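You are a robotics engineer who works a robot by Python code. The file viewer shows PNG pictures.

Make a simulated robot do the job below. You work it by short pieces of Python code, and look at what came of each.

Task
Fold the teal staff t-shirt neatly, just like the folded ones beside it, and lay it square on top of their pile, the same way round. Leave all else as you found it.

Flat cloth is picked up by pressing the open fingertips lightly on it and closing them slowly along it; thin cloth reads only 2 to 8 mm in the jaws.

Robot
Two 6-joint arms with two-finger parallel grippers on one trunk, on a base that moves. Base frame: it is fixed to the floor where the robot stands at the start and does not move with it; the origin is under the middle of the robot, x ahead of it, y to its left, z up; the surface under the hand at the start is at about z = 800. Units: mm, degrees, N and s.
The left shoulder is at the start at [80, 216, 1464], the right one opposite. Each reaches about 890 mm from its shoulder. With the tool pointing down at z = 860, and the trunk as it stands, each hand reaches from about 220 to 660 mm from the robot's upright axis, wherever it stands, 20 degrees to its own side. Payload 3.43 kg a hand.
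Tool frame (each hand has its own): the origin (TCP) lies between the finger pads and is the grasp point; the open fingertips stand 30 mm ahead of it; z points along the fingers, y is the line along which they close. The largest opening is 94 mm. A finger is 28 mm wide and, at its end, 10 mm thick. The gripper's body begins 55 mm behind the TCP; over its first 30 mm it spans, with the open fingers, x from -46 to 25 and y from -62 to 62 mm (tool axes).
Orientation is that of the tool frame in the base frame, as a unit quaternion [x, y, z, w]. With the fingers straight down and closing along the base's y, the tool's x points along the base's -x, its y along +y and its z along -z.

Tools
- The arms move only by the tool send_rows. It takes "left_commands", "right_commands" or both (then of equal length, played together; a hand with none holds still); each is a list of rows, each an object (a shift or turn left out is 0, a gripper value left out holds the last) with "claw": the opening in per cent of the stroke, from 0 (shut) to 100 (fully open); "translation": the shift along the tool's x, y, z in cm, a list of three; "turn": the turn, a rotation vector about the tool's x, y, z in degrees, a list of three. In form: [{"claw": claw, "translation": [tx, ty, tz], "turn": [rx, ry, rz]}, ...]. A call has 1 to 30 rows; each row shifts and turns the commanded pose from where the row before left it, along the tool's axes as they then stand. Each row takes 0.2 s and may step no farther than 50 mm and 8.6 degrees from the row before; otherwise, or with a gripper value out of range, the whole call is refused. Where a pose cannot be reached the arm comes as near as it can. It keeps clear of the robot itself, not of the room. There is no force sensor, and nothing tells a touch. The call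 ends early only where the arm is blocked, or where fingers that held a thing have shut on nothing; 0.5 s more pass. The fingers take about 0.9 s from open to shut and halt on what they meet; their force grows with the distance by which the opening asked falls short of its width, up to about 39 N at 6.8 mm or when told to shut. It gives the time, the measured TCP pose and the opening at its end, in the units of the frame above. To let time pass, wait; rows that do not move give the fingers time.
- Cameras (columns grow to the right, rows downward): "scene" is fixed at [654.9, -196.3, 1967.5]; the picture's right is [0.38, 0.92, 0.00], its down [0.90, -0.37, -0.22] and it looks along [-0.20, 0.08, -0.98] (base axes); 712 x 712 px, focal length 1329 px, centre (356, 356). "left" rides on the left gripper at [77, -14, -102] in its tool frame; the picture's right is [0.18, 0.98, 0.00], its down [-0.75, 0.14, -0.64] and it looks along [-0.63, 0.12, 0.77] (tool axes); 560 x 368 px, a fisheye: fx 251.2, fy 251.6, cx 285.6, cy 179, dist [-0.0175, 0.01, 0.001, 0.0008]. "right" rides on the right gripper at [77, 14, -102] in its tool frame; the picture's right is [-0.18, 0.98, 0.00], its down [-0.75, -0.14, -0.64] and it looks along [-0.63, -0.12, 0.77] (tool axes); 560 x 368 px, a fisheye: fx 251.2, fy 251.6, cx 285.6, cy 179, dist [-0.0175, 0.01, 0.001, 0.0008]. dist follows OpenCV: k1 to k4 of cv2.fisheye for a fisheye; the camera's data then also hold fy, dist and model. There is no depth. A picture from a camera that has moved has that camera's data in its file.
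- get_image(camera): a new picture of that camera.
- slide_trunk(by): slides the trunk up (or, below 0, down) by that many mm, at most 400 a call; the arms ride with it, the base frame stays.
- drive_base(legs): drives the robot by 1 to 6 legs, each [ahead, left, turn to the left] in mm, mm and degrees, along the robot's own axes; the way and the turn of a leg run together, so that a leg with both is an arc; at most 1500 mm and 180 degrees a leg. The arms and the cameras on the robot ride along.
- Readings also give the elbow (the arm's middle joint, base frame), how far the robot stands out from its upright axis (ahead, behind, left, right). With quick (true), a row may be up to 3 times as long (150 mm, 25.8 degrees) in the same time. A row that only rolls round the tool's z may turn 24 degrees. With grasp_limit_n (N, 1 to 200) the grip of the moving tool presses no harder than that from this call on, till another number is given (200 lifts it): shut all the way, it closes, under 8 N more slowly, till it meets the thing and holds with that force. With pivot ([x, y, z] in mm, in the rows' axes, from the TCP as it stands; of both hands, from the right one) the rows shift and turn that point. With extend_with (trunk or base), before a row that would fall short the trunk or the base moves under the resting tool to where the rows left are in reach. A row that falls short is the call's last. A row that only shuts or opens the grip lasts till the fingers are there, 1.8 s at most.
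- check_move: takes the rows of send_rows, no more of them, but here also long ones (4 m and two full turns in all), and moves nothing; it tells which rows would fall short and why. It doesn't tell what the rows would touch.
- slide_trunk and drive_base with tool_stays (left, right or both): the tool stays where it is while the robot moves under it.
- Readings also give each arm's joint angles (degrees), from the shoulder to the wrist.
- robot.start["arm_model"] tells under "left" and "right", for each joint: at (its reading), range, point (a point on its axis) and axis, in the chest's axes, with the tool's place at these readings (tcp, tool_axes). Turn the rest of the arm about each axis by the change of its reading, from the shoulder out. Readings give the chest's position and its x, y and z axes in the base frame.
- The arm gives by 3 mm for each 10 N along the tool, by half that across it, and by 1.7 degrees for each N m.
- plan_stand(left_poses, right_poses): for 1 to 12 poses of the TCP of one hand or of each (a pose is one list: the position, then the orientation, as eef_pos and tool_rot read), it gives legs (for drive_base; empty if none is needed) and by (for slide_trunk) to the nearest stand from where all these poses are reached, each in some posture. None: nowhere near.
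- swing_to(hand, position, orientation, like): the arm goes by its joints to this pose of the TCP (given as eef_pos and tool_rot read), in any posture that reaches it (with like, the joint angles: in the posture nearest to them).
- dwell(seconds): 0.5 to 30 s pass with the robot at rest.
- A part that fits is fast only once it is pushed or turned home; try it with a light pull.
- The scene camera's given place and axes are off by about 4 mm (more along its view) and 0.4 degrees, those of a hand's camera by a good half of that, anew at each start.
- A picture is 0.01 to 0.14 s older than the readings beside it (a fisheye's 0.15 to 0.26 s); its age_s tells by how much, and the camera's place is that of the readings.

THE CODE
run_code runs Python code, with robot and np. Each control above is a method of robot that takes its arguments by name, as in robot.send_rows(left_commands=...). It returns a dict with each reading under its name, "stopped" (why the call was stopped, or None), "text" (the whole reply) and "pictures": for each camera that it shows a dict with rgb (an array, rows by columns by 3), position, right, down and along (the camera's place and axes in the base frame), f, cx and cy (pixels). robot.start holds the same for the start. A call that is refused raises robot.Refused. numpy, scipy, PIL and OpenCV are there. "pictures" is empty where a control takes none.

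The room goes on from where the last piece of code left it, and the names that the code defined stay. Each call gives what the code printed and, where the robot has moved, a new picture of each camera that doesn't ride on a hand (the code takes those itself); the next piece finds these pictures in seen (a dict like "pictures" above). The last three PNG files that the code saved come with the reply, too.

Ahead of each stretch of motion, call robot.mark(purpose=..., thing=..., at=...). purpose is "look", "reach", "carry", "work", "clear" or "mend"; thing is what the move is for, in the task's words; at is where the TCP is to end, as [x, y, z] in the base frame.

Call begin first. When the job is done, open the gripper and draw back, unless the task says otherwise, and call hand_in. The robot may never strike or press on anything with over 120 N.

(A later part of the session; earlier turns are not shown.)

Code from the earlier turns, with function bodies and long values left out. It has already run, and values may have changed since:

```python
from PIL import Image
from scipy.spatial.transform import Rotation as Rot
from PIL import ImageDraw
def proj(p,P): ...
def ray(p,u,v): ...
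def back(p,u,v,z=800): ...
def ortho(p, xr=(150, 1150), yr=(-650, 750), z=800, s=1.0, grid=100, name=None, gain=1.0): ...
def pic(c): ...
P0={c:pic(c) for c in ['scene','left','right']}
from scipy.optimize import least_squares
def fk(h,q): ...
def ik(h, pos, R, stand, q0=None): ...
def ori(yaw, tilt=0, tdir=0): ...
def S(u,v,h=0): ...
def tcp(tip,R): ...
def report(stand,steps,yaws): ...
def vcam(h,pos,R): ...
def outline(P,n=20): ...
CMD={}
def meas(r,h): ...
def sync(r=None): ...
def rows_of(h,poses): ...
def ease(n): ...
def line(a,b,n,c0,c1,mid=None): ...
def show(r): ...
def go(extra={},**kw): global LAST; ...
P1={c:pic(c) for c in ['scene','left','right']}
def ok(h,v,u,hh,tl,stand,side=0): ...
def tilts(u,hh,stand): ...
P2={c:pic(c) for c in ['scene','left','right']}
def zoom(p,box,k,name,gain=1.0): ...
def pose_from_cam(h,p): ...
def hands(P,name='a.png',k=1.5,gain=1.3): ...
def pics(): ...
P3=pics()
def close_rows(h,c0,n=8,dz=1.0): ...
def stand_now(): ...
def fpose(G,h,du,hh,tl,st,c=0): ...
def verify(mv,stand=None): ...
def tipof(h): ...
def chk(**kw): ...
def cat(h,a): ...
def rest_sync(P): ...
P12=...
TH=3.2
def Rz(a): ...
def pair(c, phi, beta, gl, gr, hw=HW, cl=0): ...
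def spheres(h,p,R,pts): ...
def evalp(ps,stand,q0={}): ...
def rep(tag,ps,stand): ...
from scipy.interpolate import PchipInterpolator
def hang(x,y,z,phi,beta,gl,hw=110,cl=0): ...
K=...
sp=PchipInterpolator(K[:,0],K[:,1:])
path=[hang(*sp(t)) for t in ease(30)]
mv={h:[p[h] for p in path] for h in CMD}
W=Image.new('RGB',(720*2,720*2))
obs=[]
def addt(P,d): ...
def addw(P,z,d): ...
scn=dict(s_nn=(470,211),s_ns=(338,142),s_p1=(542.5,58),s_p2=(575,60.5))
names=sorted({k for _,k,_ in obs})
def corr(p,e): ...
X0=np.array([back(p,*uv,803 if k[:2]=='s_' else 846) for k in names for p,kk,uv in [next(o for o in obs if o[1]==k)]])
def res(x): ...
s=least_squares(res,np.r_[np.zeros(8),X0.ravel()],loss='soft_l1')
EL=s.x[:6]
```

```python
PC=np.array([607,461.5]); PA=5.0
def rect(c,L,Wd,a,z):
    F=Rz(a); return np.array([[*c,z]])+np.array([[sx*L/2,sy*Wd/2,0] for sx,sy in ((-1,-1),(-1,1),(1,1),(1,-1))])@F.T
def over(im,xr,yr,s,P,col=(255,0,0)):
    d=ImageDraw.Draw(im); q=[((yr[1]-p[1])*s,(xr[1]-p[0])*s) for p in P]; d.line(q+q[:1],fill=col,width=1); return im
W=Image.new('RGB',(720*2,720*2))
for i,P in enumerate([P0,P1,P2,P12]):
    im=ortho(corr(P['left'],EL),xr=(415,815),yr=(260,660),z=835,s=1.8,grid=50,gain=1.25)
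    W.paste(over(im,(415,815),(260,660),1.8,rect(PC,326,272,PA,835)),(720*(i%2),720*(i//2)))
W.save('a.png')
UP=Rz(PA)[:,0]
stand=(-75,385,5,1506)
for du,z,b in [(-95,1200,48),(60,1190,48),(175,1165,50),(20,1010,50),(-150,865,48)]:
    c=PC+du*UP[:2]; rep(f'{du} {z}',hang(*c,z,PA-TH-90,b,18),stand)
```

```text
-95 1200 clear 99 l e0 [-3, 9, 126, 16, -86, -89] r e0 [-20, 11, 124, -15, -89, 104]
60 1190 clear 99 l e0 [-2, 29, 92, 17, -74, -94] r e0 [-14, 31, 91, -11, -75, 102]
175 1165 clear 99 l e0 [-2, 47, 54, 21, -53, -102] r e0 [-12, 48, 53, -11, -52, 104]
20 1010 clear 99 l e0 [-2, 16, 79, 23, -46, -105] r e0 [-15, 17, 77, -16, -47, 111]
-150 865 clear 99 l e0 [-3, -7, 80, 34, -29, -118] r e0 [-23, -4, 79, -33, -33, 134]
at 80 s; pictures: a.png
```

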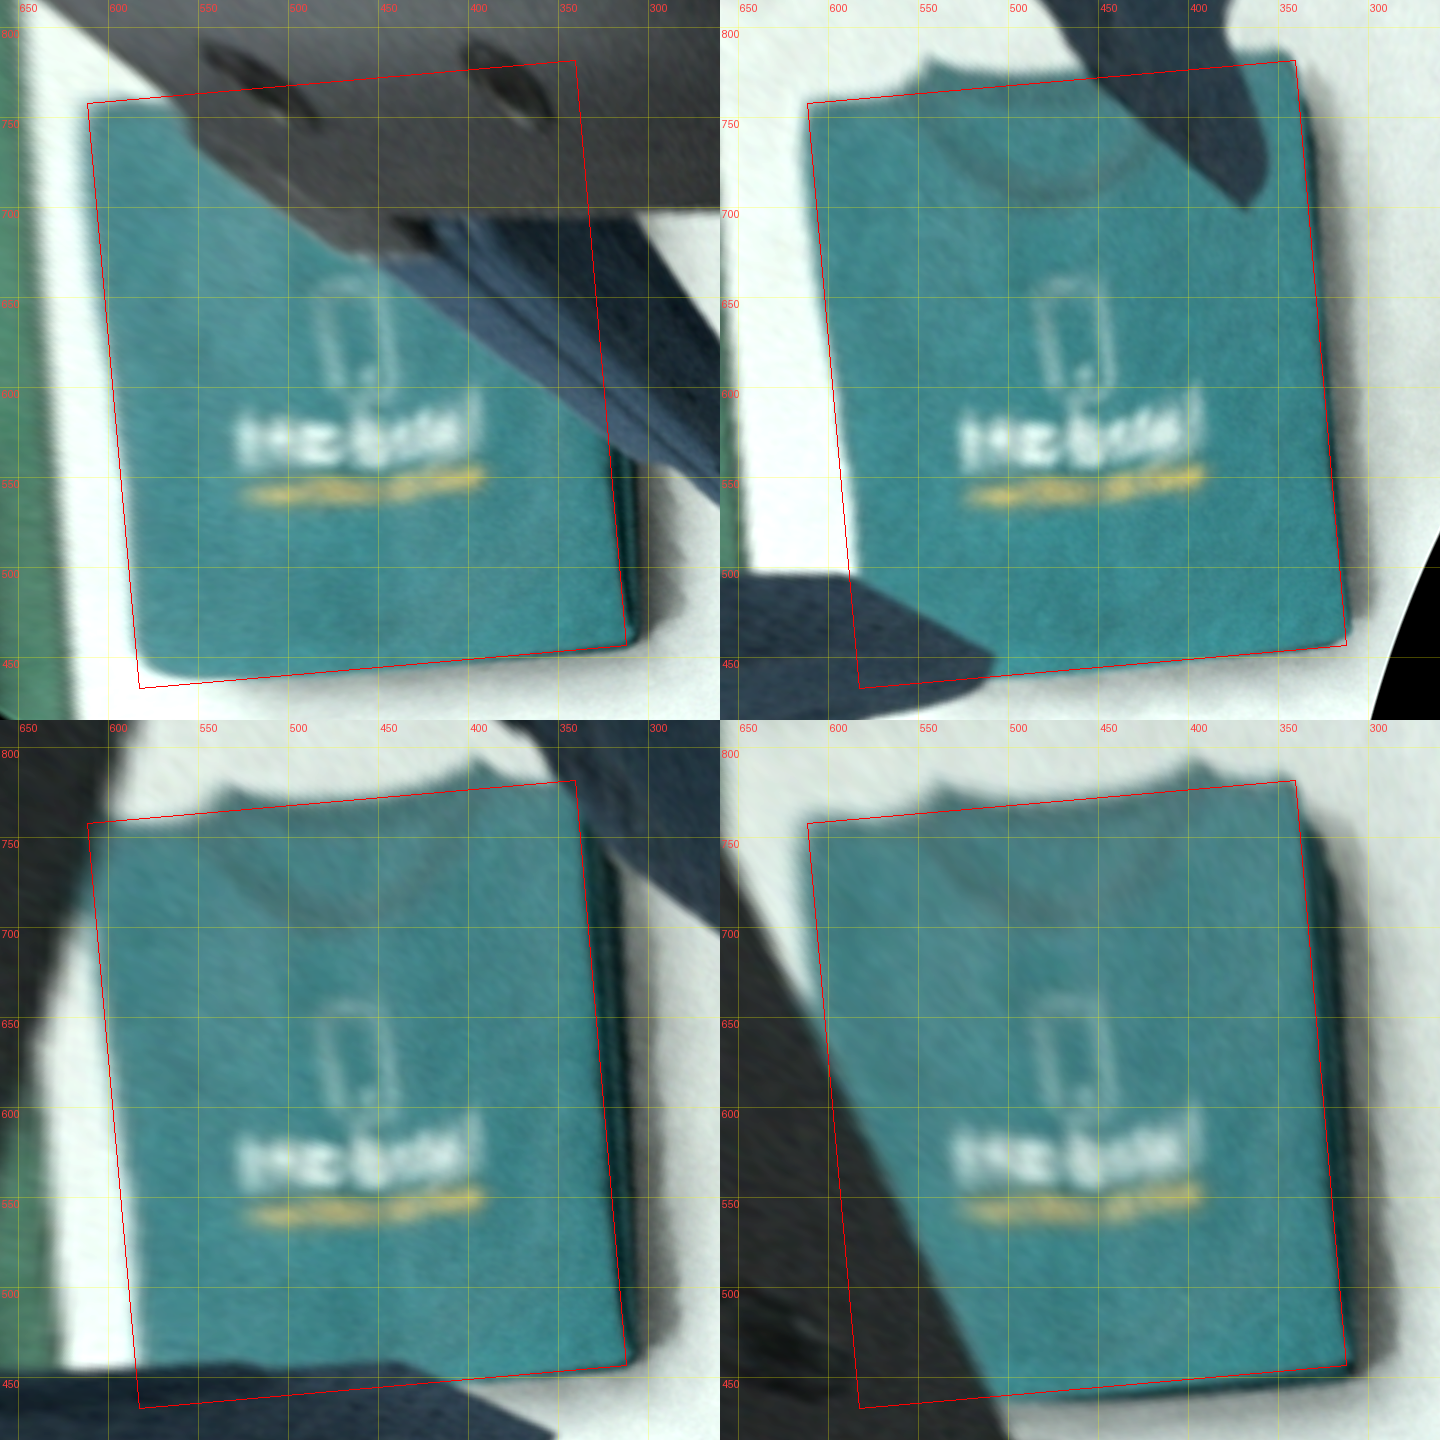

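```python
P18=pics()
zoom(P18['scene'],(80,240,560,620),2.6,'a.png',1.8)
W=Image.new('RGB',(1400,700))
for i,h in enumerate(('left','right')):
    im=Image.fromarray(np.clip(P18[h]['rgb'][0:280,40:320]*1.4,0,255).astype(np.uint8)).resize((700,700),Image.BICUBIC); d=ImageDraw.Draw(im)
    for x in (505,):
        for y in np.linspace(-285,-20,8):
            for z,c in ((875,'red'),(835,'yellow')):
                u,v=proj(P18[h],np.array([x-(y+154)*.06,y,z])); u=(u-40)*2.5; v*=2.5; d.ellipse([u-3,v-3,u+3,v+3],fill=c)
    W.paste(im,(700*i,0))
W.save('b.png')
```

```text
at 80 s; pictures: a.png, b.png
```

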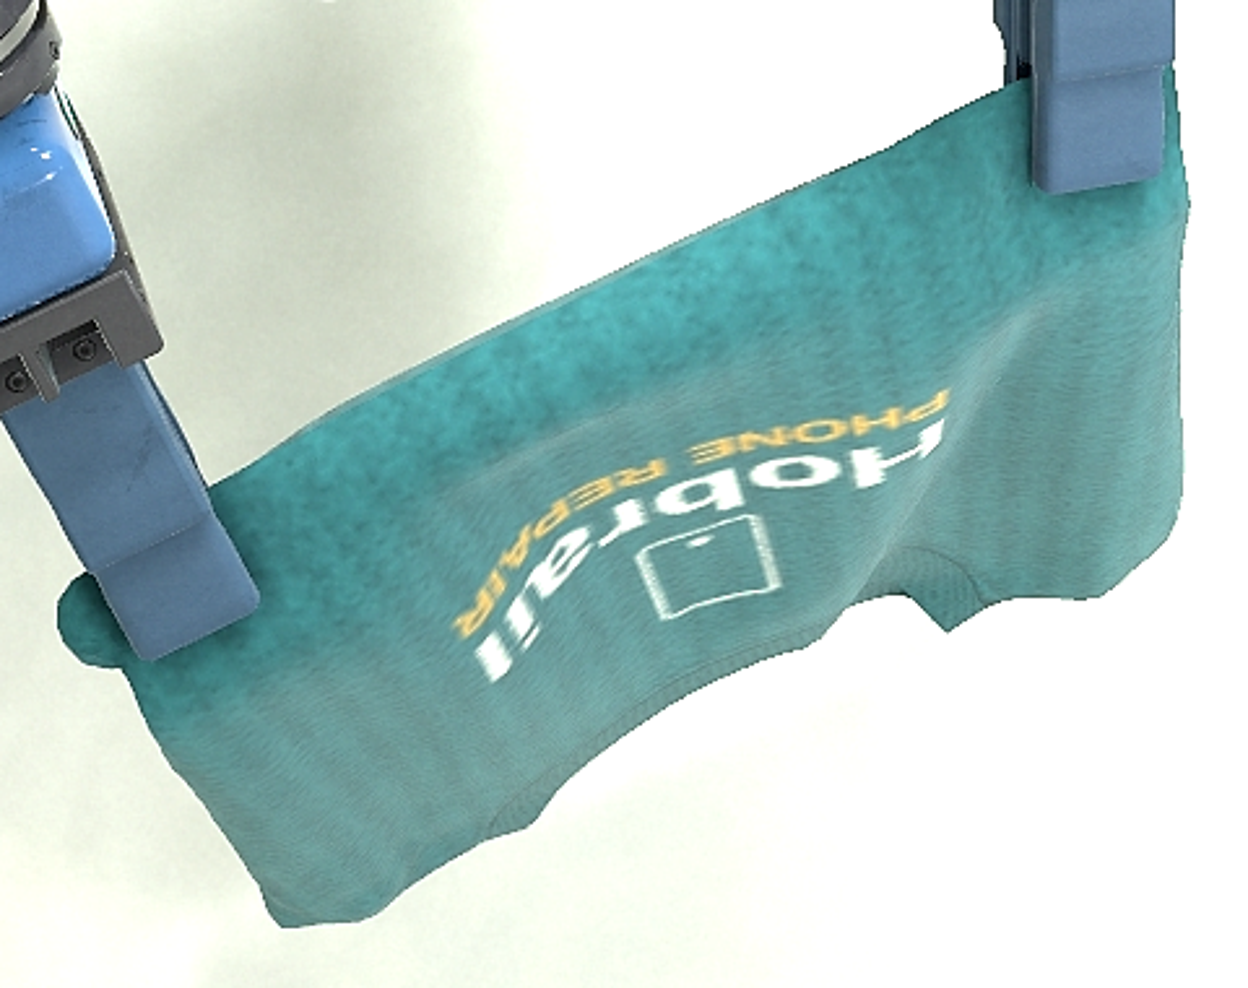

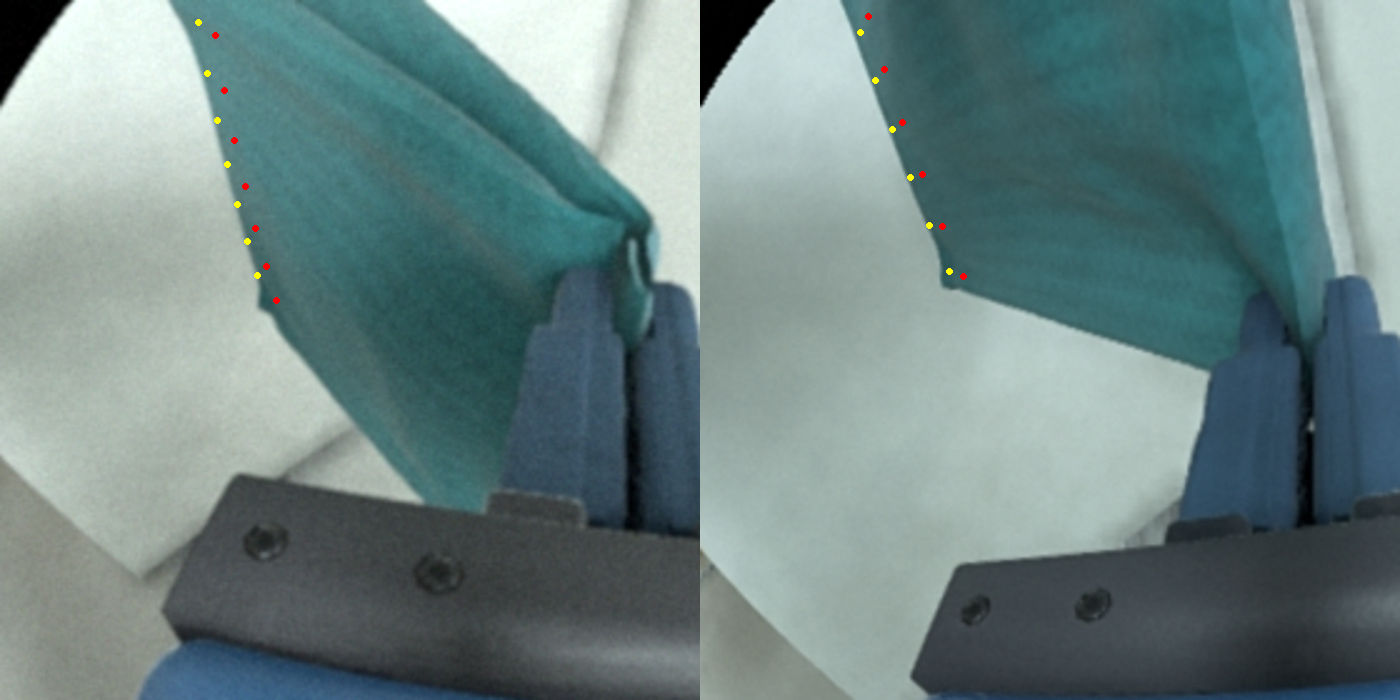

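```python
robot.mark(purpose='carry',thing='teal staff t-shirt to the pile',at=[440,560,1221])
r=robot.drive_base(legs=[[6,588,1.3]]); LAST=r; sync(); show(r); print(r['stopped'])
```

```text
left [ 428.4  562.1 1221.8] dev [0. 0. 0.] ang 0.0 grip 7.2 [-6.6, 2.8, 0.0, 133.6, 12.8, -86.7, -86.0]
right [ 451.3  333.1 1220. ] dev [0. 0. 0.] ang 0.0 grip 7.2 [-19.1, 5.3, 0.0, 132.1, -13.6, -91.0, 102.7]
t 84.1 stopped None base [-87.8, 395.7, 5.3] chest [-83.9, 397.2, 1506.2]
None
at 84 s; pictures: scene
```

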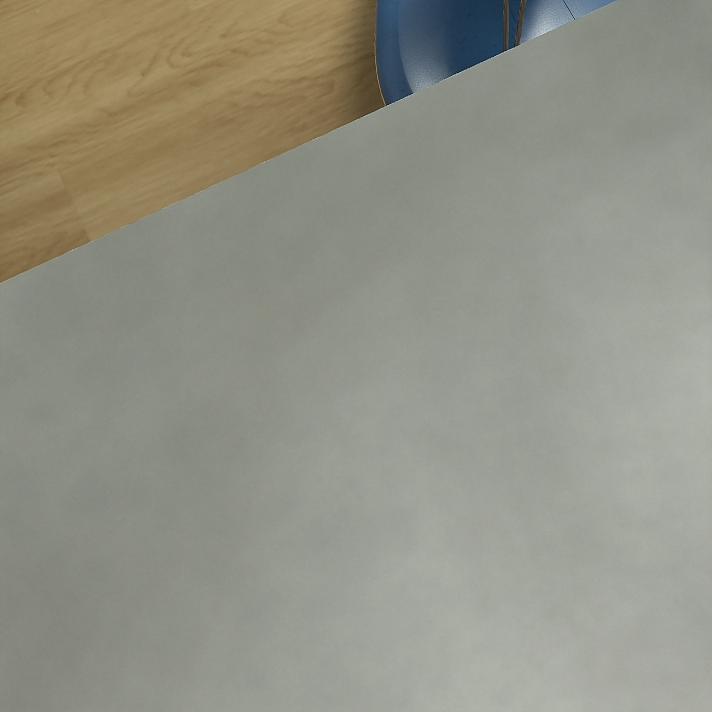

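```python
P19=pics(); rest_sync(P19); print({h:CMD[h][0].round(1) for h in CMD})
PC=np.array([607,460.]); PHI=PA-TH-90
def onpile(du,z,b,dv=0,cl=0,hw=110):
    c=PC+du*UP[:2]+dv*Rz(PA)[:2,1]; return hang(*c,z,PHI,b,18,hw=hw,cl=cl)
tg=onpile(195,1182,52)
mv={h:line(CMD[h],tg[h][:2],18,0,0,mid=(CMD[h][0]+tg[h][0])/2+[0,0,8]) for h in CMD}
verify(mv)
if chk(**mv):
    robot.mark(purpose='carry',thing='teal staff t-shirt over the pile',at=tg['left'][0].tolist())
    r=go(**mv)
```

```text
{'left': array([ 425.7,  565.3, 1220.2]), 'right': array([ 450.5,  335.3, 1219.6])}
left err 0.0 qmin [  -6.    4.   43.   13.  -86. -104.] qmax [ -3.  53. 132.  22. -46. -87.] step 24.4 0.2
right err 0.0 qmin [-19.   6.  45. -13. -90. 101.] qmax [-10.  53. 130.  -9. -47. 103.] step 24.1 0.3
every row is in reach
left [ 769.2  592.4 1201.7] dev [ 2.7 -1.3  0.6] ang 0.1 grip 7.2 [-3.2, 53.9, 0.0, 42.6, 22.0, -45.9, -103.7]
right [ 788.2  365.4 1200.1] dev [ 0.9  0.  -0.4] ang 0.1 grip 7.2 [-9.5, 53.4, 0.0, 44.4, -10.4, -46.7, 103.1]
t 89.5 stopped None base [-87.8, 396.1, 5.3] chest [-83.9, 399.6, 1506.2]
at 90 s; pictures: scene
```

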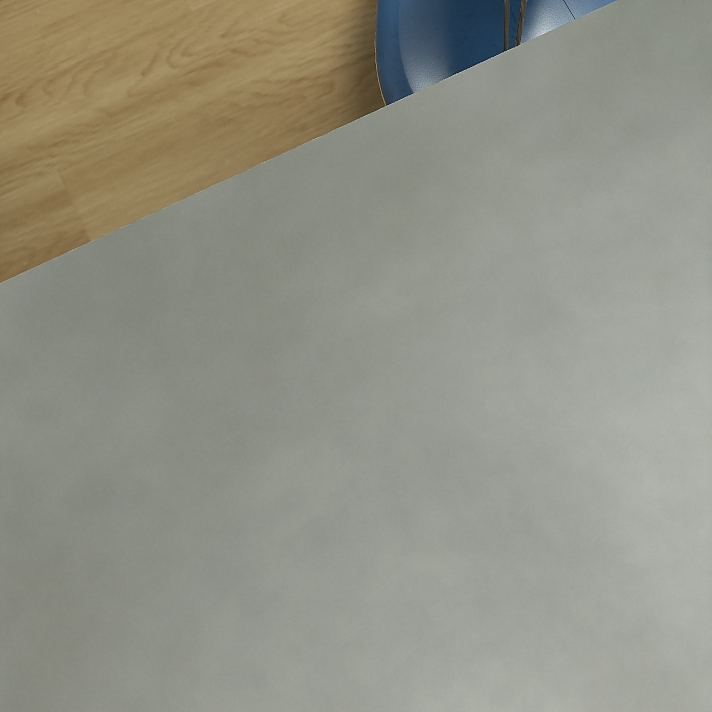

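```python
P20=pics()
def hands2(P,name='a.png',k=1.6,gain=1.3):
    W=Image.new('RGB',(int(560*k)*2,int(368*k)))
    for i,h in enumerate(('left','right')):
        a=np.clip(P[h]['rgb'].astype(float)*gain,0,255).astype(np.uint8)
        im=Image.fromarray(a).resize((int(560*k),int(368*k)),Image.BICUBIC); d=ImageDraw.Draw(im)
        p=corr(P[h],EL) if h=='left' else P[h]
        for u,v in proj(p,outline(rect(PC,326,272,PA,835),10))*k: d.ellipse([u-1.5,v-1.5,u+1.5,v+1.5],fill='red')
        W.paste(im,(i*int(560*k),0))
    W.save(name)
hands2(P20)
W=Image.new('RGB',(1500,750))
for i,p in enumerate([corr(P20['left'],EL),P20['right']]):
    im=ortho(p,xr=(380,880),yr=(210,710),z=835,s=1.5,grid=50,gain=1.3)
    W.paste(over(im,(380,880),(210,710),1.5,rect(PC,326,272,PA,835)),(750*i,0))
W.save('b.png')
```

```text
at 91 s; pictures: a.png, b.png
```

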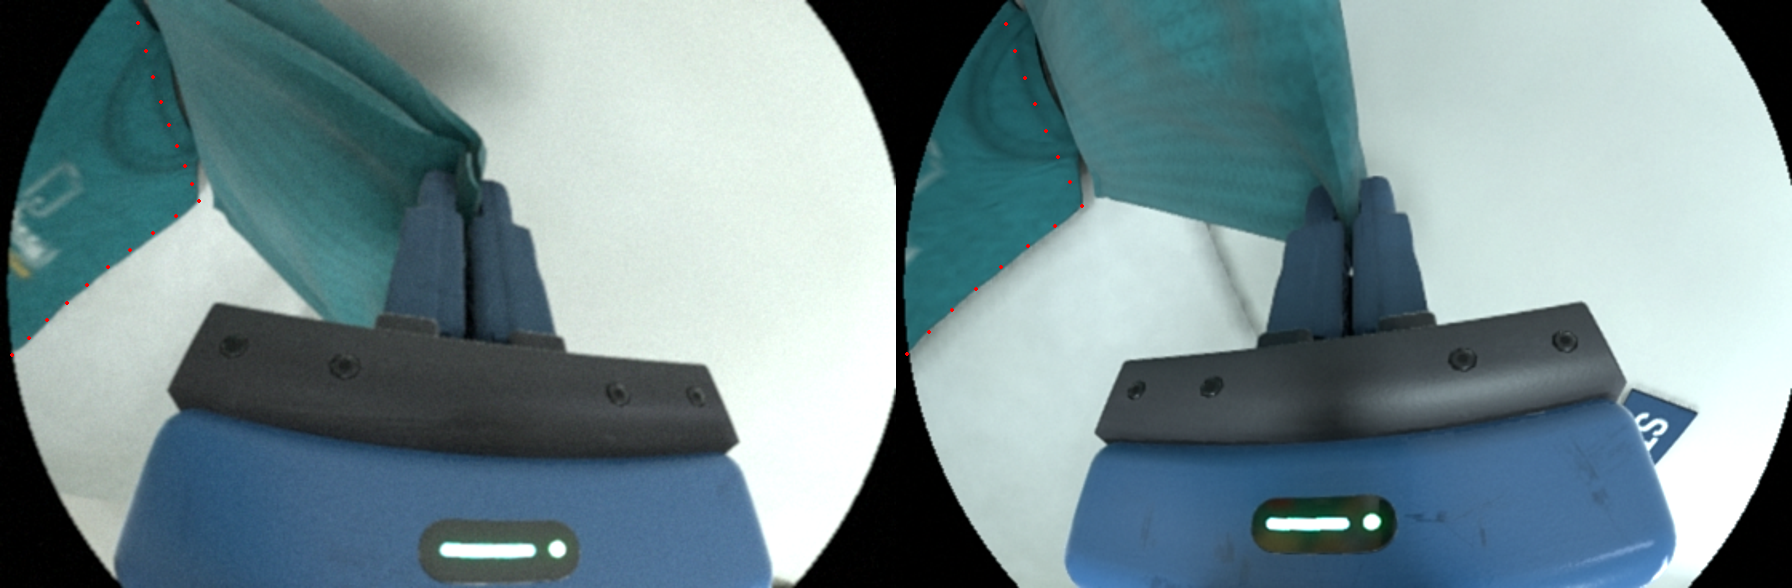

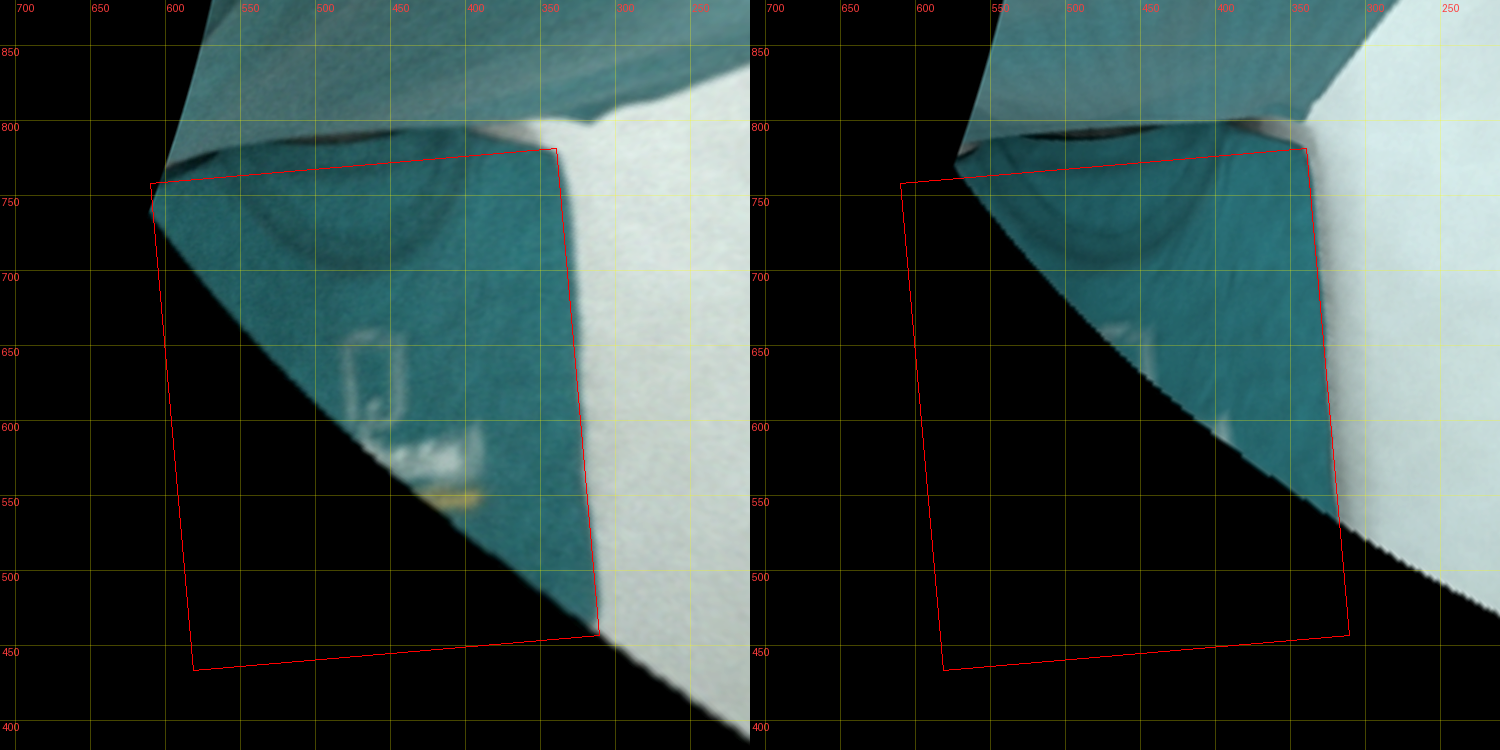

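```python
sync()
KL=np.array([[0,197,1182],[.07,199,1158],[.13,188,1141],[.22,152,1126],[.40,78,1072],[.7,-40,962],[1,-146,856]])
spl=PchipInterpolator(KL[:,0],KL[:,1:])
def laypose(t): du,z=spl(t); return onpile(du,z,52+5*t,dv=-1.5)
path=[laypose(.40*t) for t in ease(11)]
mv={h:[p[h] for p in path] for h in CMD}
verify(mv)
if chk(**mv):
    robot.mark(purpose='carry',thing='teal staff t-shirt: lay it on the pile',at=laypose(1)['left'][0].tolist())
    r=go(**mv)
    P21=pics(); hands2(P21)
```

```text
left err 0.0 qmin [  -4.   26.   36.   21.  -47. -107.] qmax [  -3.   55.   72.   25.  -40. -102.] step 22.0 0.2
right err 0.0 qmin [-11.  26.  38. -13. -47. 103.] qmax [ -9.  54.  73. -11. -41. 106.] step 22.0 0.2
every row is in reach
left [ 649.4  581.8 1090.9] dev [-0.  -0.1  0.7] ang 0.4 grip 7.2 [-4.1, 25.9, 0.0, 72.6, 20.7, -45.9, -102.1]
right [ 670.5  353.2 1091. ] dev [ 0.3 -0.4  1.4] ang 0.3 grip 7.2 [-11.6, 26.2, 0.0, 73.2, -13.0, -47.0, 105.9]
t 94.7 stopped None base [-87.8, 396.1, 5.3] chest [-84.0, 399.5, 1506.2]
at 95 s; pictures: scene, a.png
```

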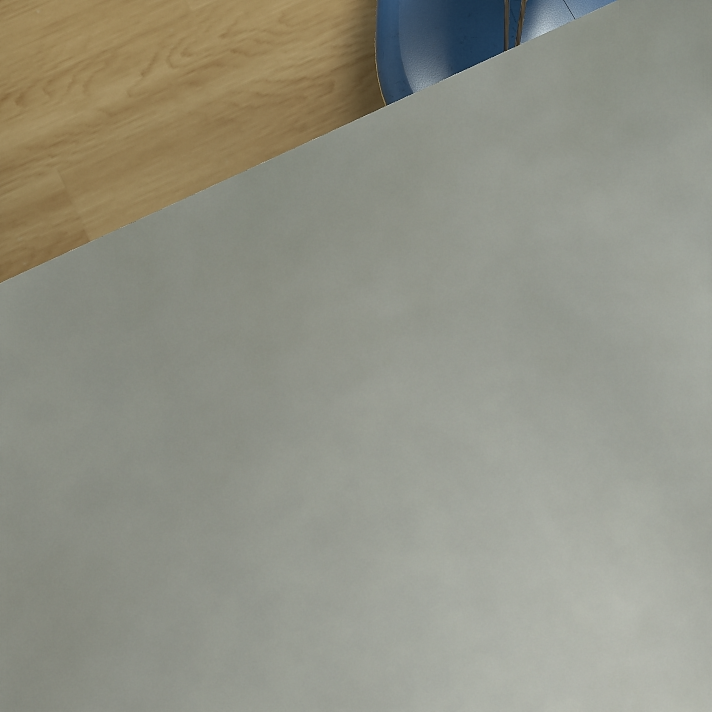

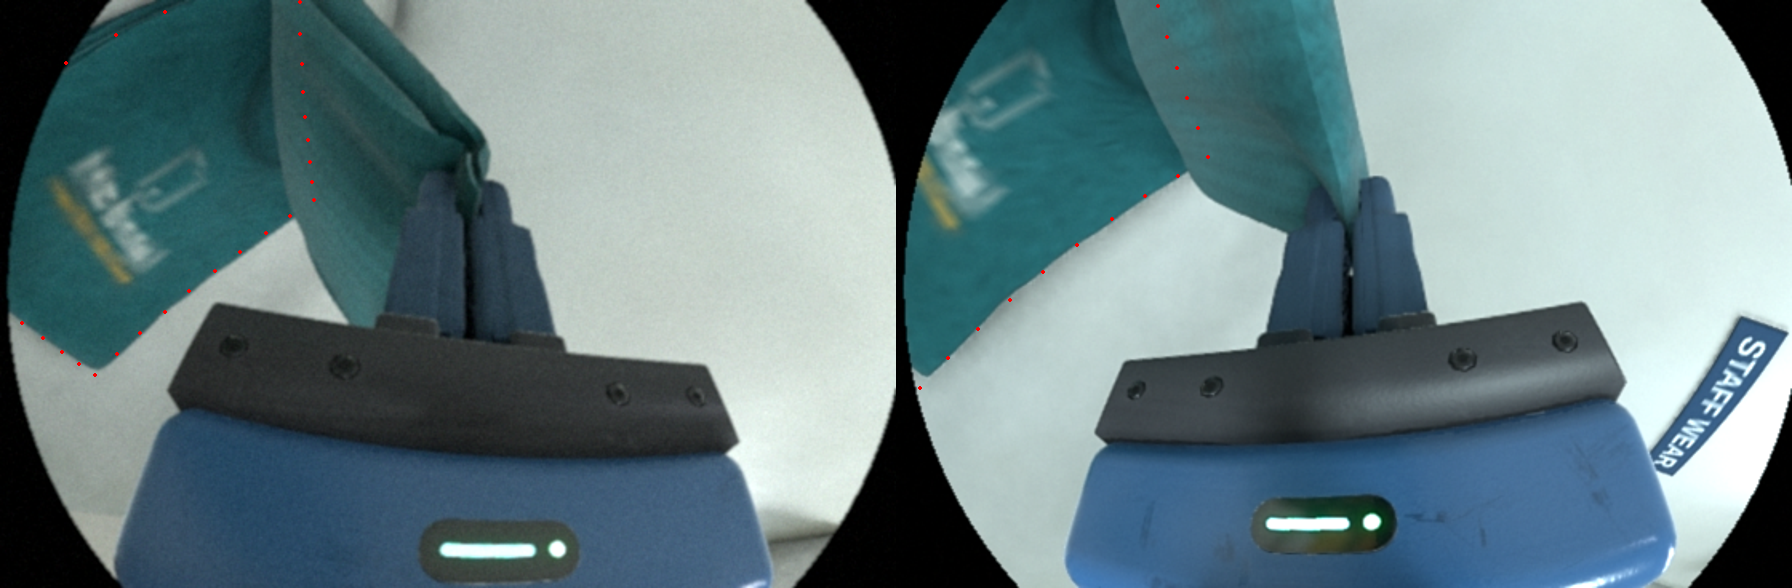

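```python
path=[laypose(.40+.53*t) for t in ease(13)]
mv={h:[p[h] for p in path] for h in CMD}
verify(mv); print(spl(.93))
if chk(**mv):
    r=go(**mv)
    P22=pics(); hands2(P22)
    def two(P,z,name='b.png'):
        W=Image.new('RGB',(1500,750))
        for i,p in enumerate([corr(P['left'],EL),P['right']]):
            im=ortho(p,xr=(380,880),yr=(210,710),z=z,s=1.5,grid=50,gain=1.3)
            W.paste(over(im,(380,880),(210,710),1.5,rect(PC,326,272,PA,835)),(750*i,0))
        W.save(name)
    two(P22,850)
```

```text
left err 0.0 qmin [  -7.   -3.   74.   21.  -45. -128.] qmax [  -4.   24.   80.   44.  -18. -103.] step 28.0 0.3
right err 0.0 qmin [-19.  -2.  74. -45. -46. 107.] qmax [-12.  24.  80. -14. -23. 143.] step 28.0 0.3
[-122.32658333  880.37710151]
every row is in reach
left [449.  563.3 898.8] dev [-0.1 -1.1  1.4] ang 0.4 grip 7.2 [-7.0, -3.4, 0.0, 74.8, 41.6, -18.1, -126.3]
right [469.9 336.2 898.4] dev [0.  0.1 1.5] ang 0.3 grip 7.2 [-19.2, -2.5, 0.0, 75.0, -43.2, -23.3, 141.7]
t 100.5 stopped None base [-87.8, 396.1, 5.3] chest [-84.1, 399.5, 1506.2]
at 101 s; pictures: scene, a.png, b.png
```

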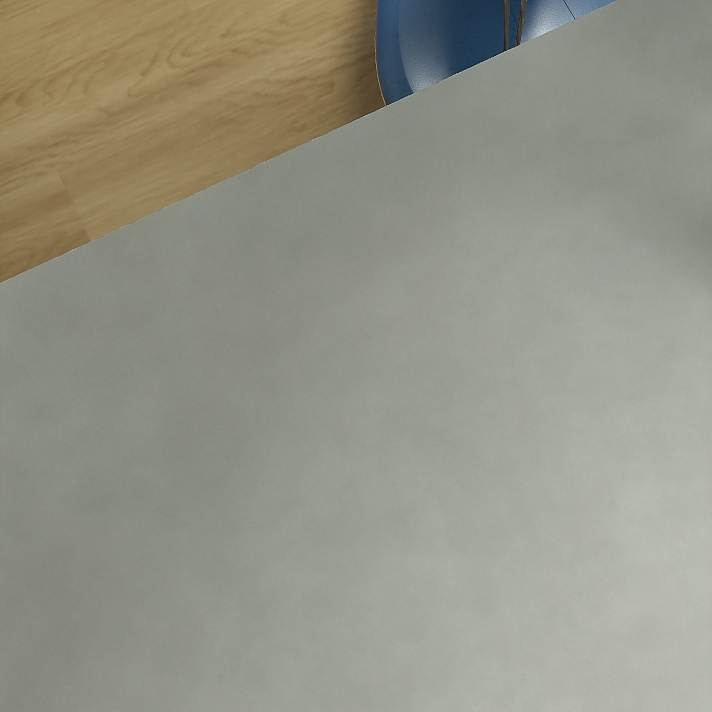

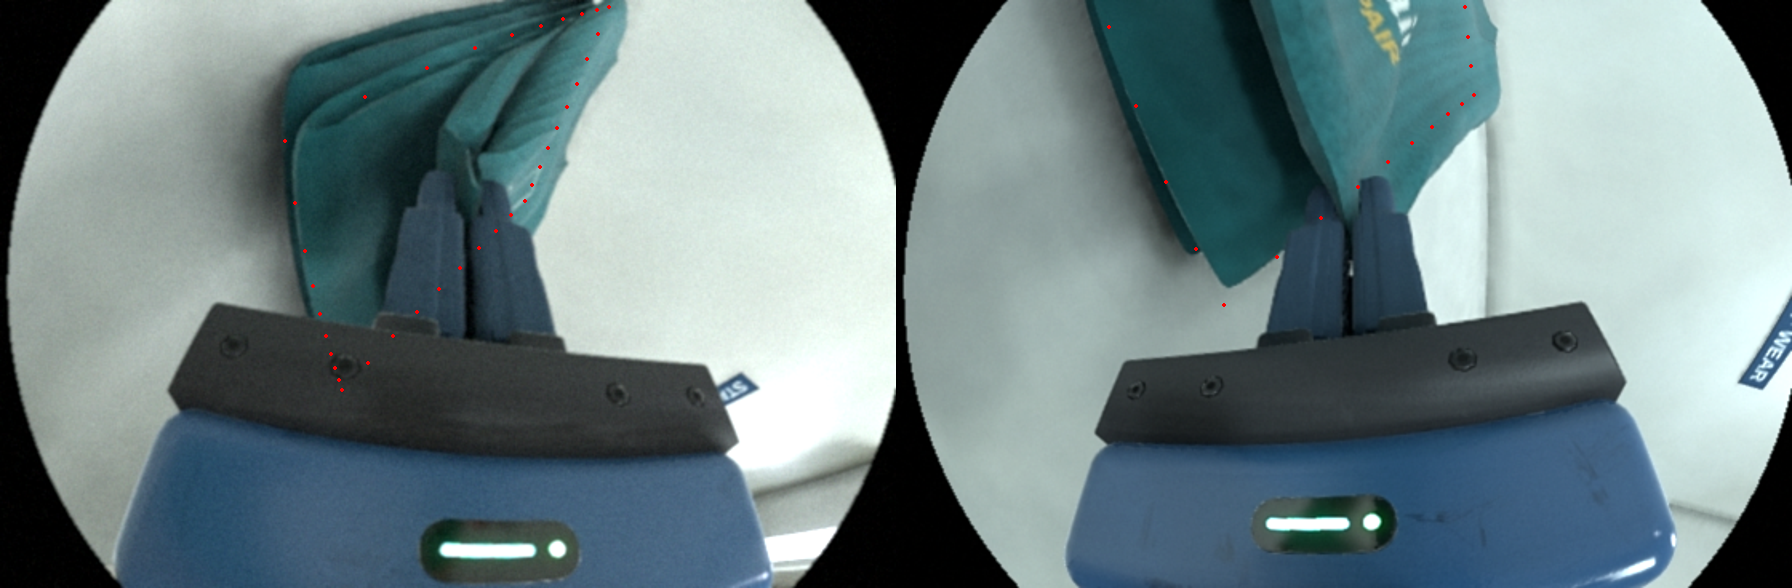

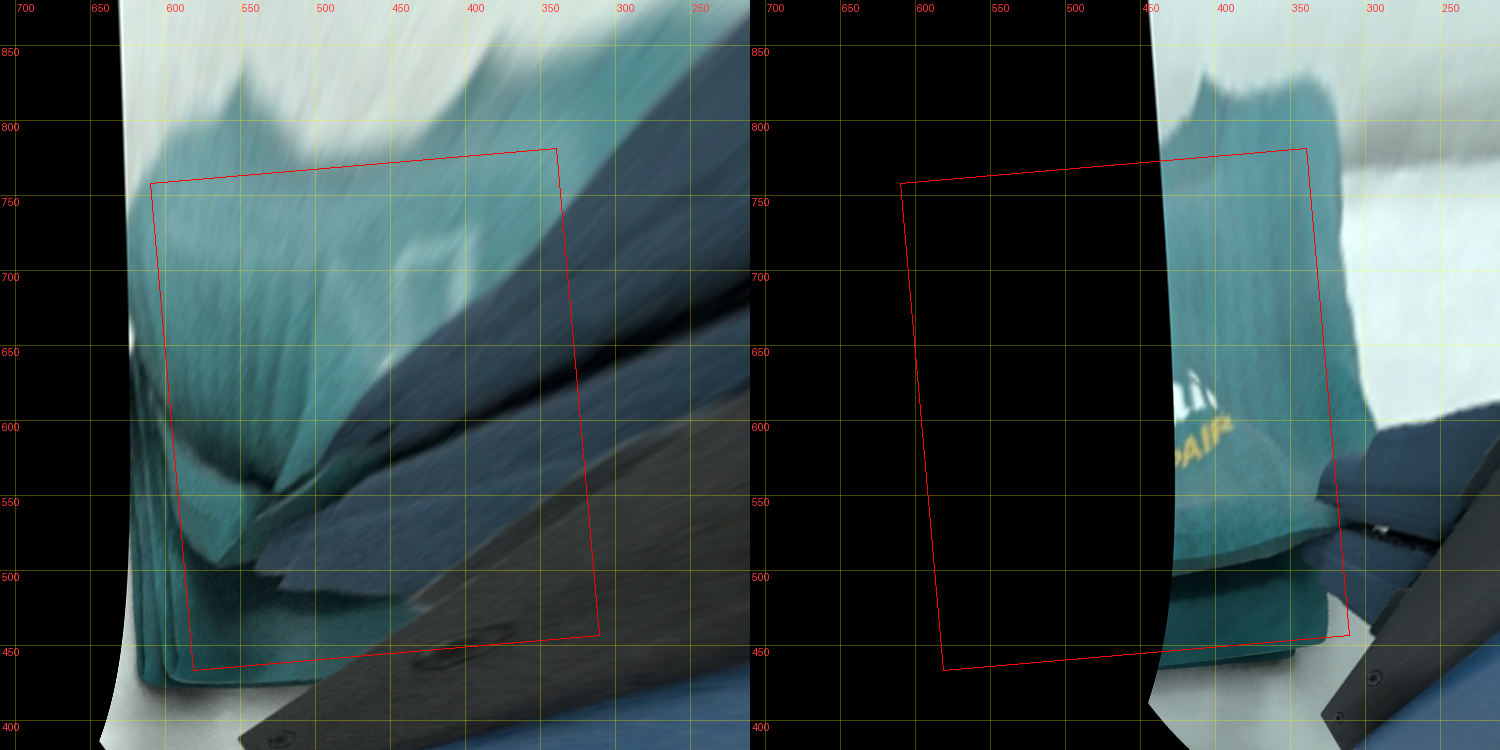

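```python
tg=onpile(-144,853,56,dv=-1)
mv={h:line(CMD[h],tg[h][:2],4,0,0) for h in CMD}
verify(mv)
if chk(**mv):
    r=go(**mv)
    P23=pics(); hands2(P23)
```

```text
left err 0.0 qmin [  -7.   -4.   70.   45.  -18. -139.] qmax [  -7.   -3.   73.   54.  -15. -130.] step 10.4 0.2
right err 0.0 qmin [-21.  -3.  70. -54. -23. 145.] qmax [-19.  -3.  74. -47. -21. 154.] step 10.4 0.2
every row is in reach
left [428.2 562.2 872. ] dev [ 0.6 -0.8  1.6] ang 0.2 grip 7.2 [-7.1, -4.3, 0.0, 70.8, 53.4, -15.4, -138.2]
right [449.3 334.5 871.3] dev [ 0.9 -0.2  1.5] ang 0.3 grip 7.2 [-20.5, -3.4, 0.0, 70.9, -52.4, -21.4, 152.2]
t 102.3 stopped None base [-87.8, 396.1, 5.3] chest [-84.1, 399.6, 1506.2]
at 103 s; pictures: scene, a.png
```

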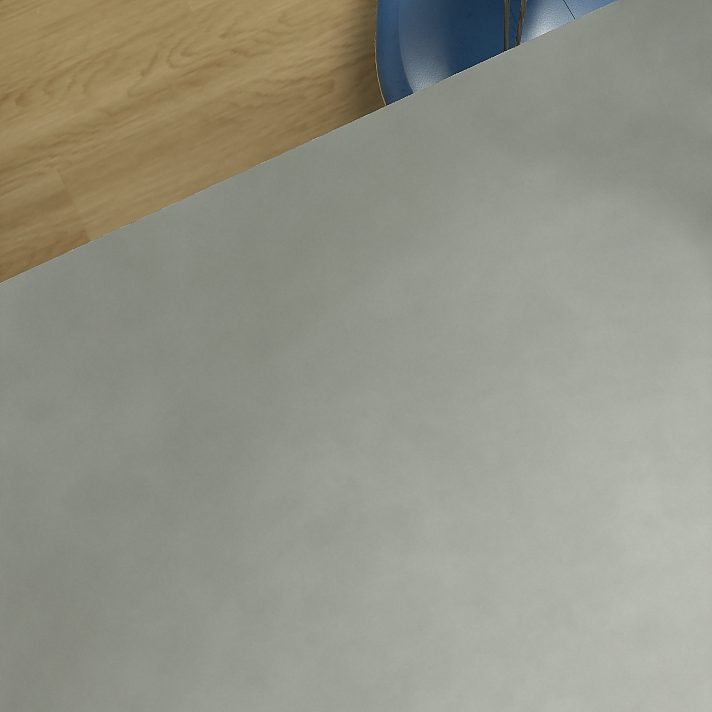

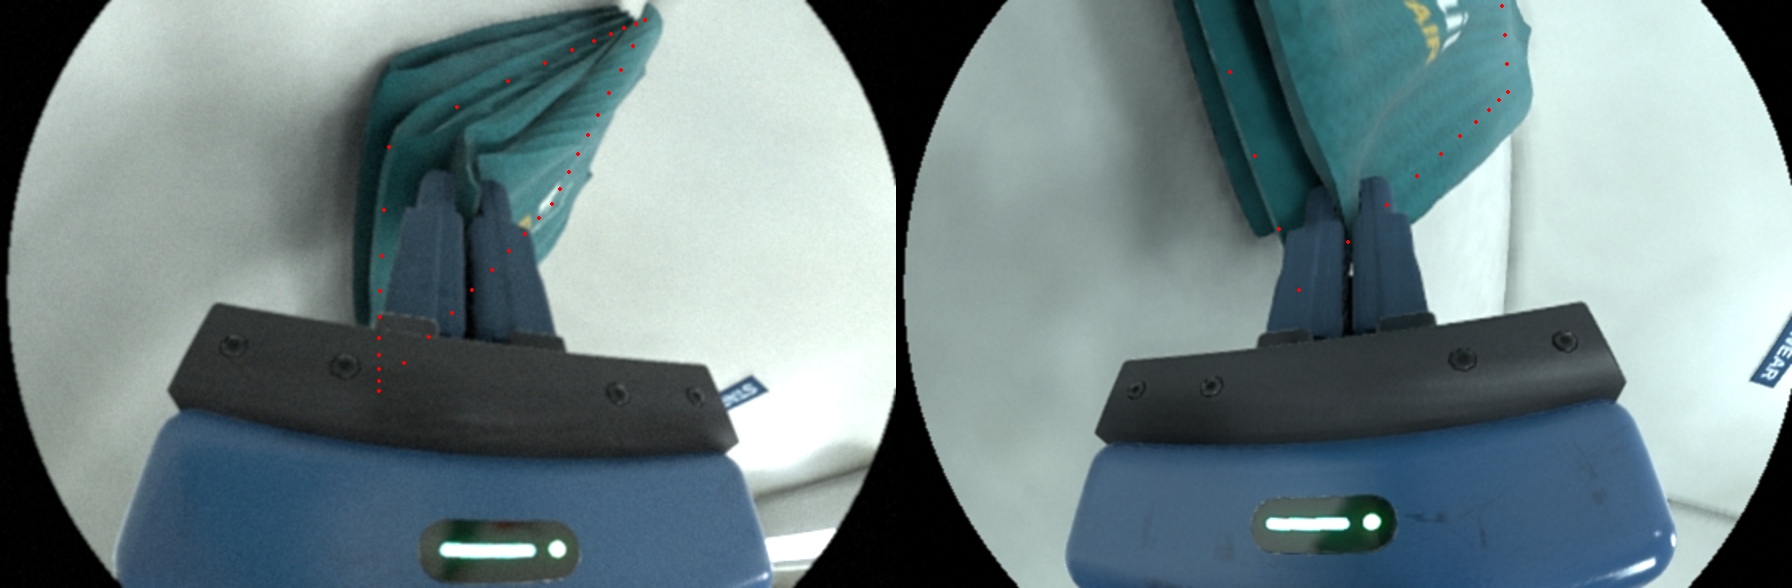

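```python
fin={'left':(np.array([430,560,1090.]),ori(-8,18,5)),'right':(np.array([445,290,1060.]),ori(10,16,5))}
mv={}
for h in CMD:
    p,R=CMD[h]
    a=[(p+[0,0,1.5],R,16),(p+[0,0,3]-1*UP,R,28),(p+[0,0,5]-12*UP,R,42),(p+[0,0,12]-30*UP,R,55),(p+[0,0,32]-44*UP,R,65)]
    mv[h]=a+line((a[-1][0],R),fin[h],17,65,100,mid=a[-1][0]+[-15,0,130])
verify(mv)
print([round(evalp({h:mv[h][i] for h in mv},stand_now())[1]) for i in range(4,22,2)])
if chk(**mv):
    robot.mark(purpose='clear',thing='teal staff t-shirt on the pile',at=fin['left'][0].tolist())
    r=go(**mv)
```

```text
left err 0.0 qmin [ -19.  -16.   71.  -11. -103. -138.] qmax [ -7.  11. 114.  53. -15.   0.] step 24.4 6.9
right err 0.0 qmin [ -24.  -15.   71.  -54. -100.    3.] qmax [ -9.   7. 114.   3. -21. 154.] step 24.4 7.6
[99, 100, 95, 95, 104, 120, 125, 124, 126]
every row is in reach
left [ 430.6  559.4 1090.6] dev [ 0.6 -0.6  0.6] ang 0.2 grip 91.8 [-15.0, 10.8, 0.0, 109.5, -4.8, -103.0, 0.1]
right [ 445.7  289.7 1061.2] dev [ 0.7 -0.3  1.2] ang 0.4 grip 93.2 [-8.7, 7.6, 0.0, 108.5, -2.2, -100.3, 3.3]
t 110.4 stopped None base [-87.8, 396.1, 5.3] chest [-83.9, 399.4, 1506.2]
at 110 s; pictures: scene
```

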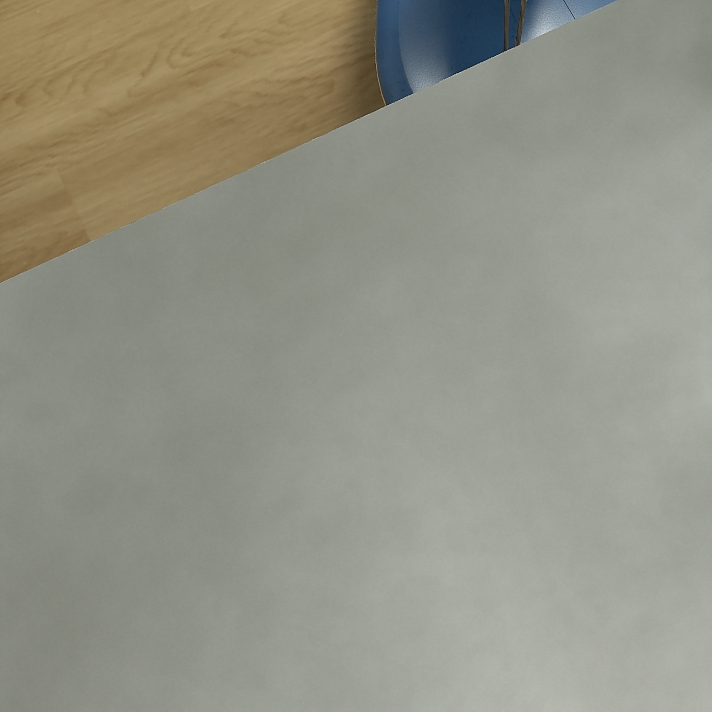

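```python
P24=pics(); hands(P24,k=1.6)
two(P24,855)
zoom(P24['right'],(230,0,530,240),4.4,'c.png',1.5)
```

```text
at 110 s; pictures: a.png, b.png, c.png
```

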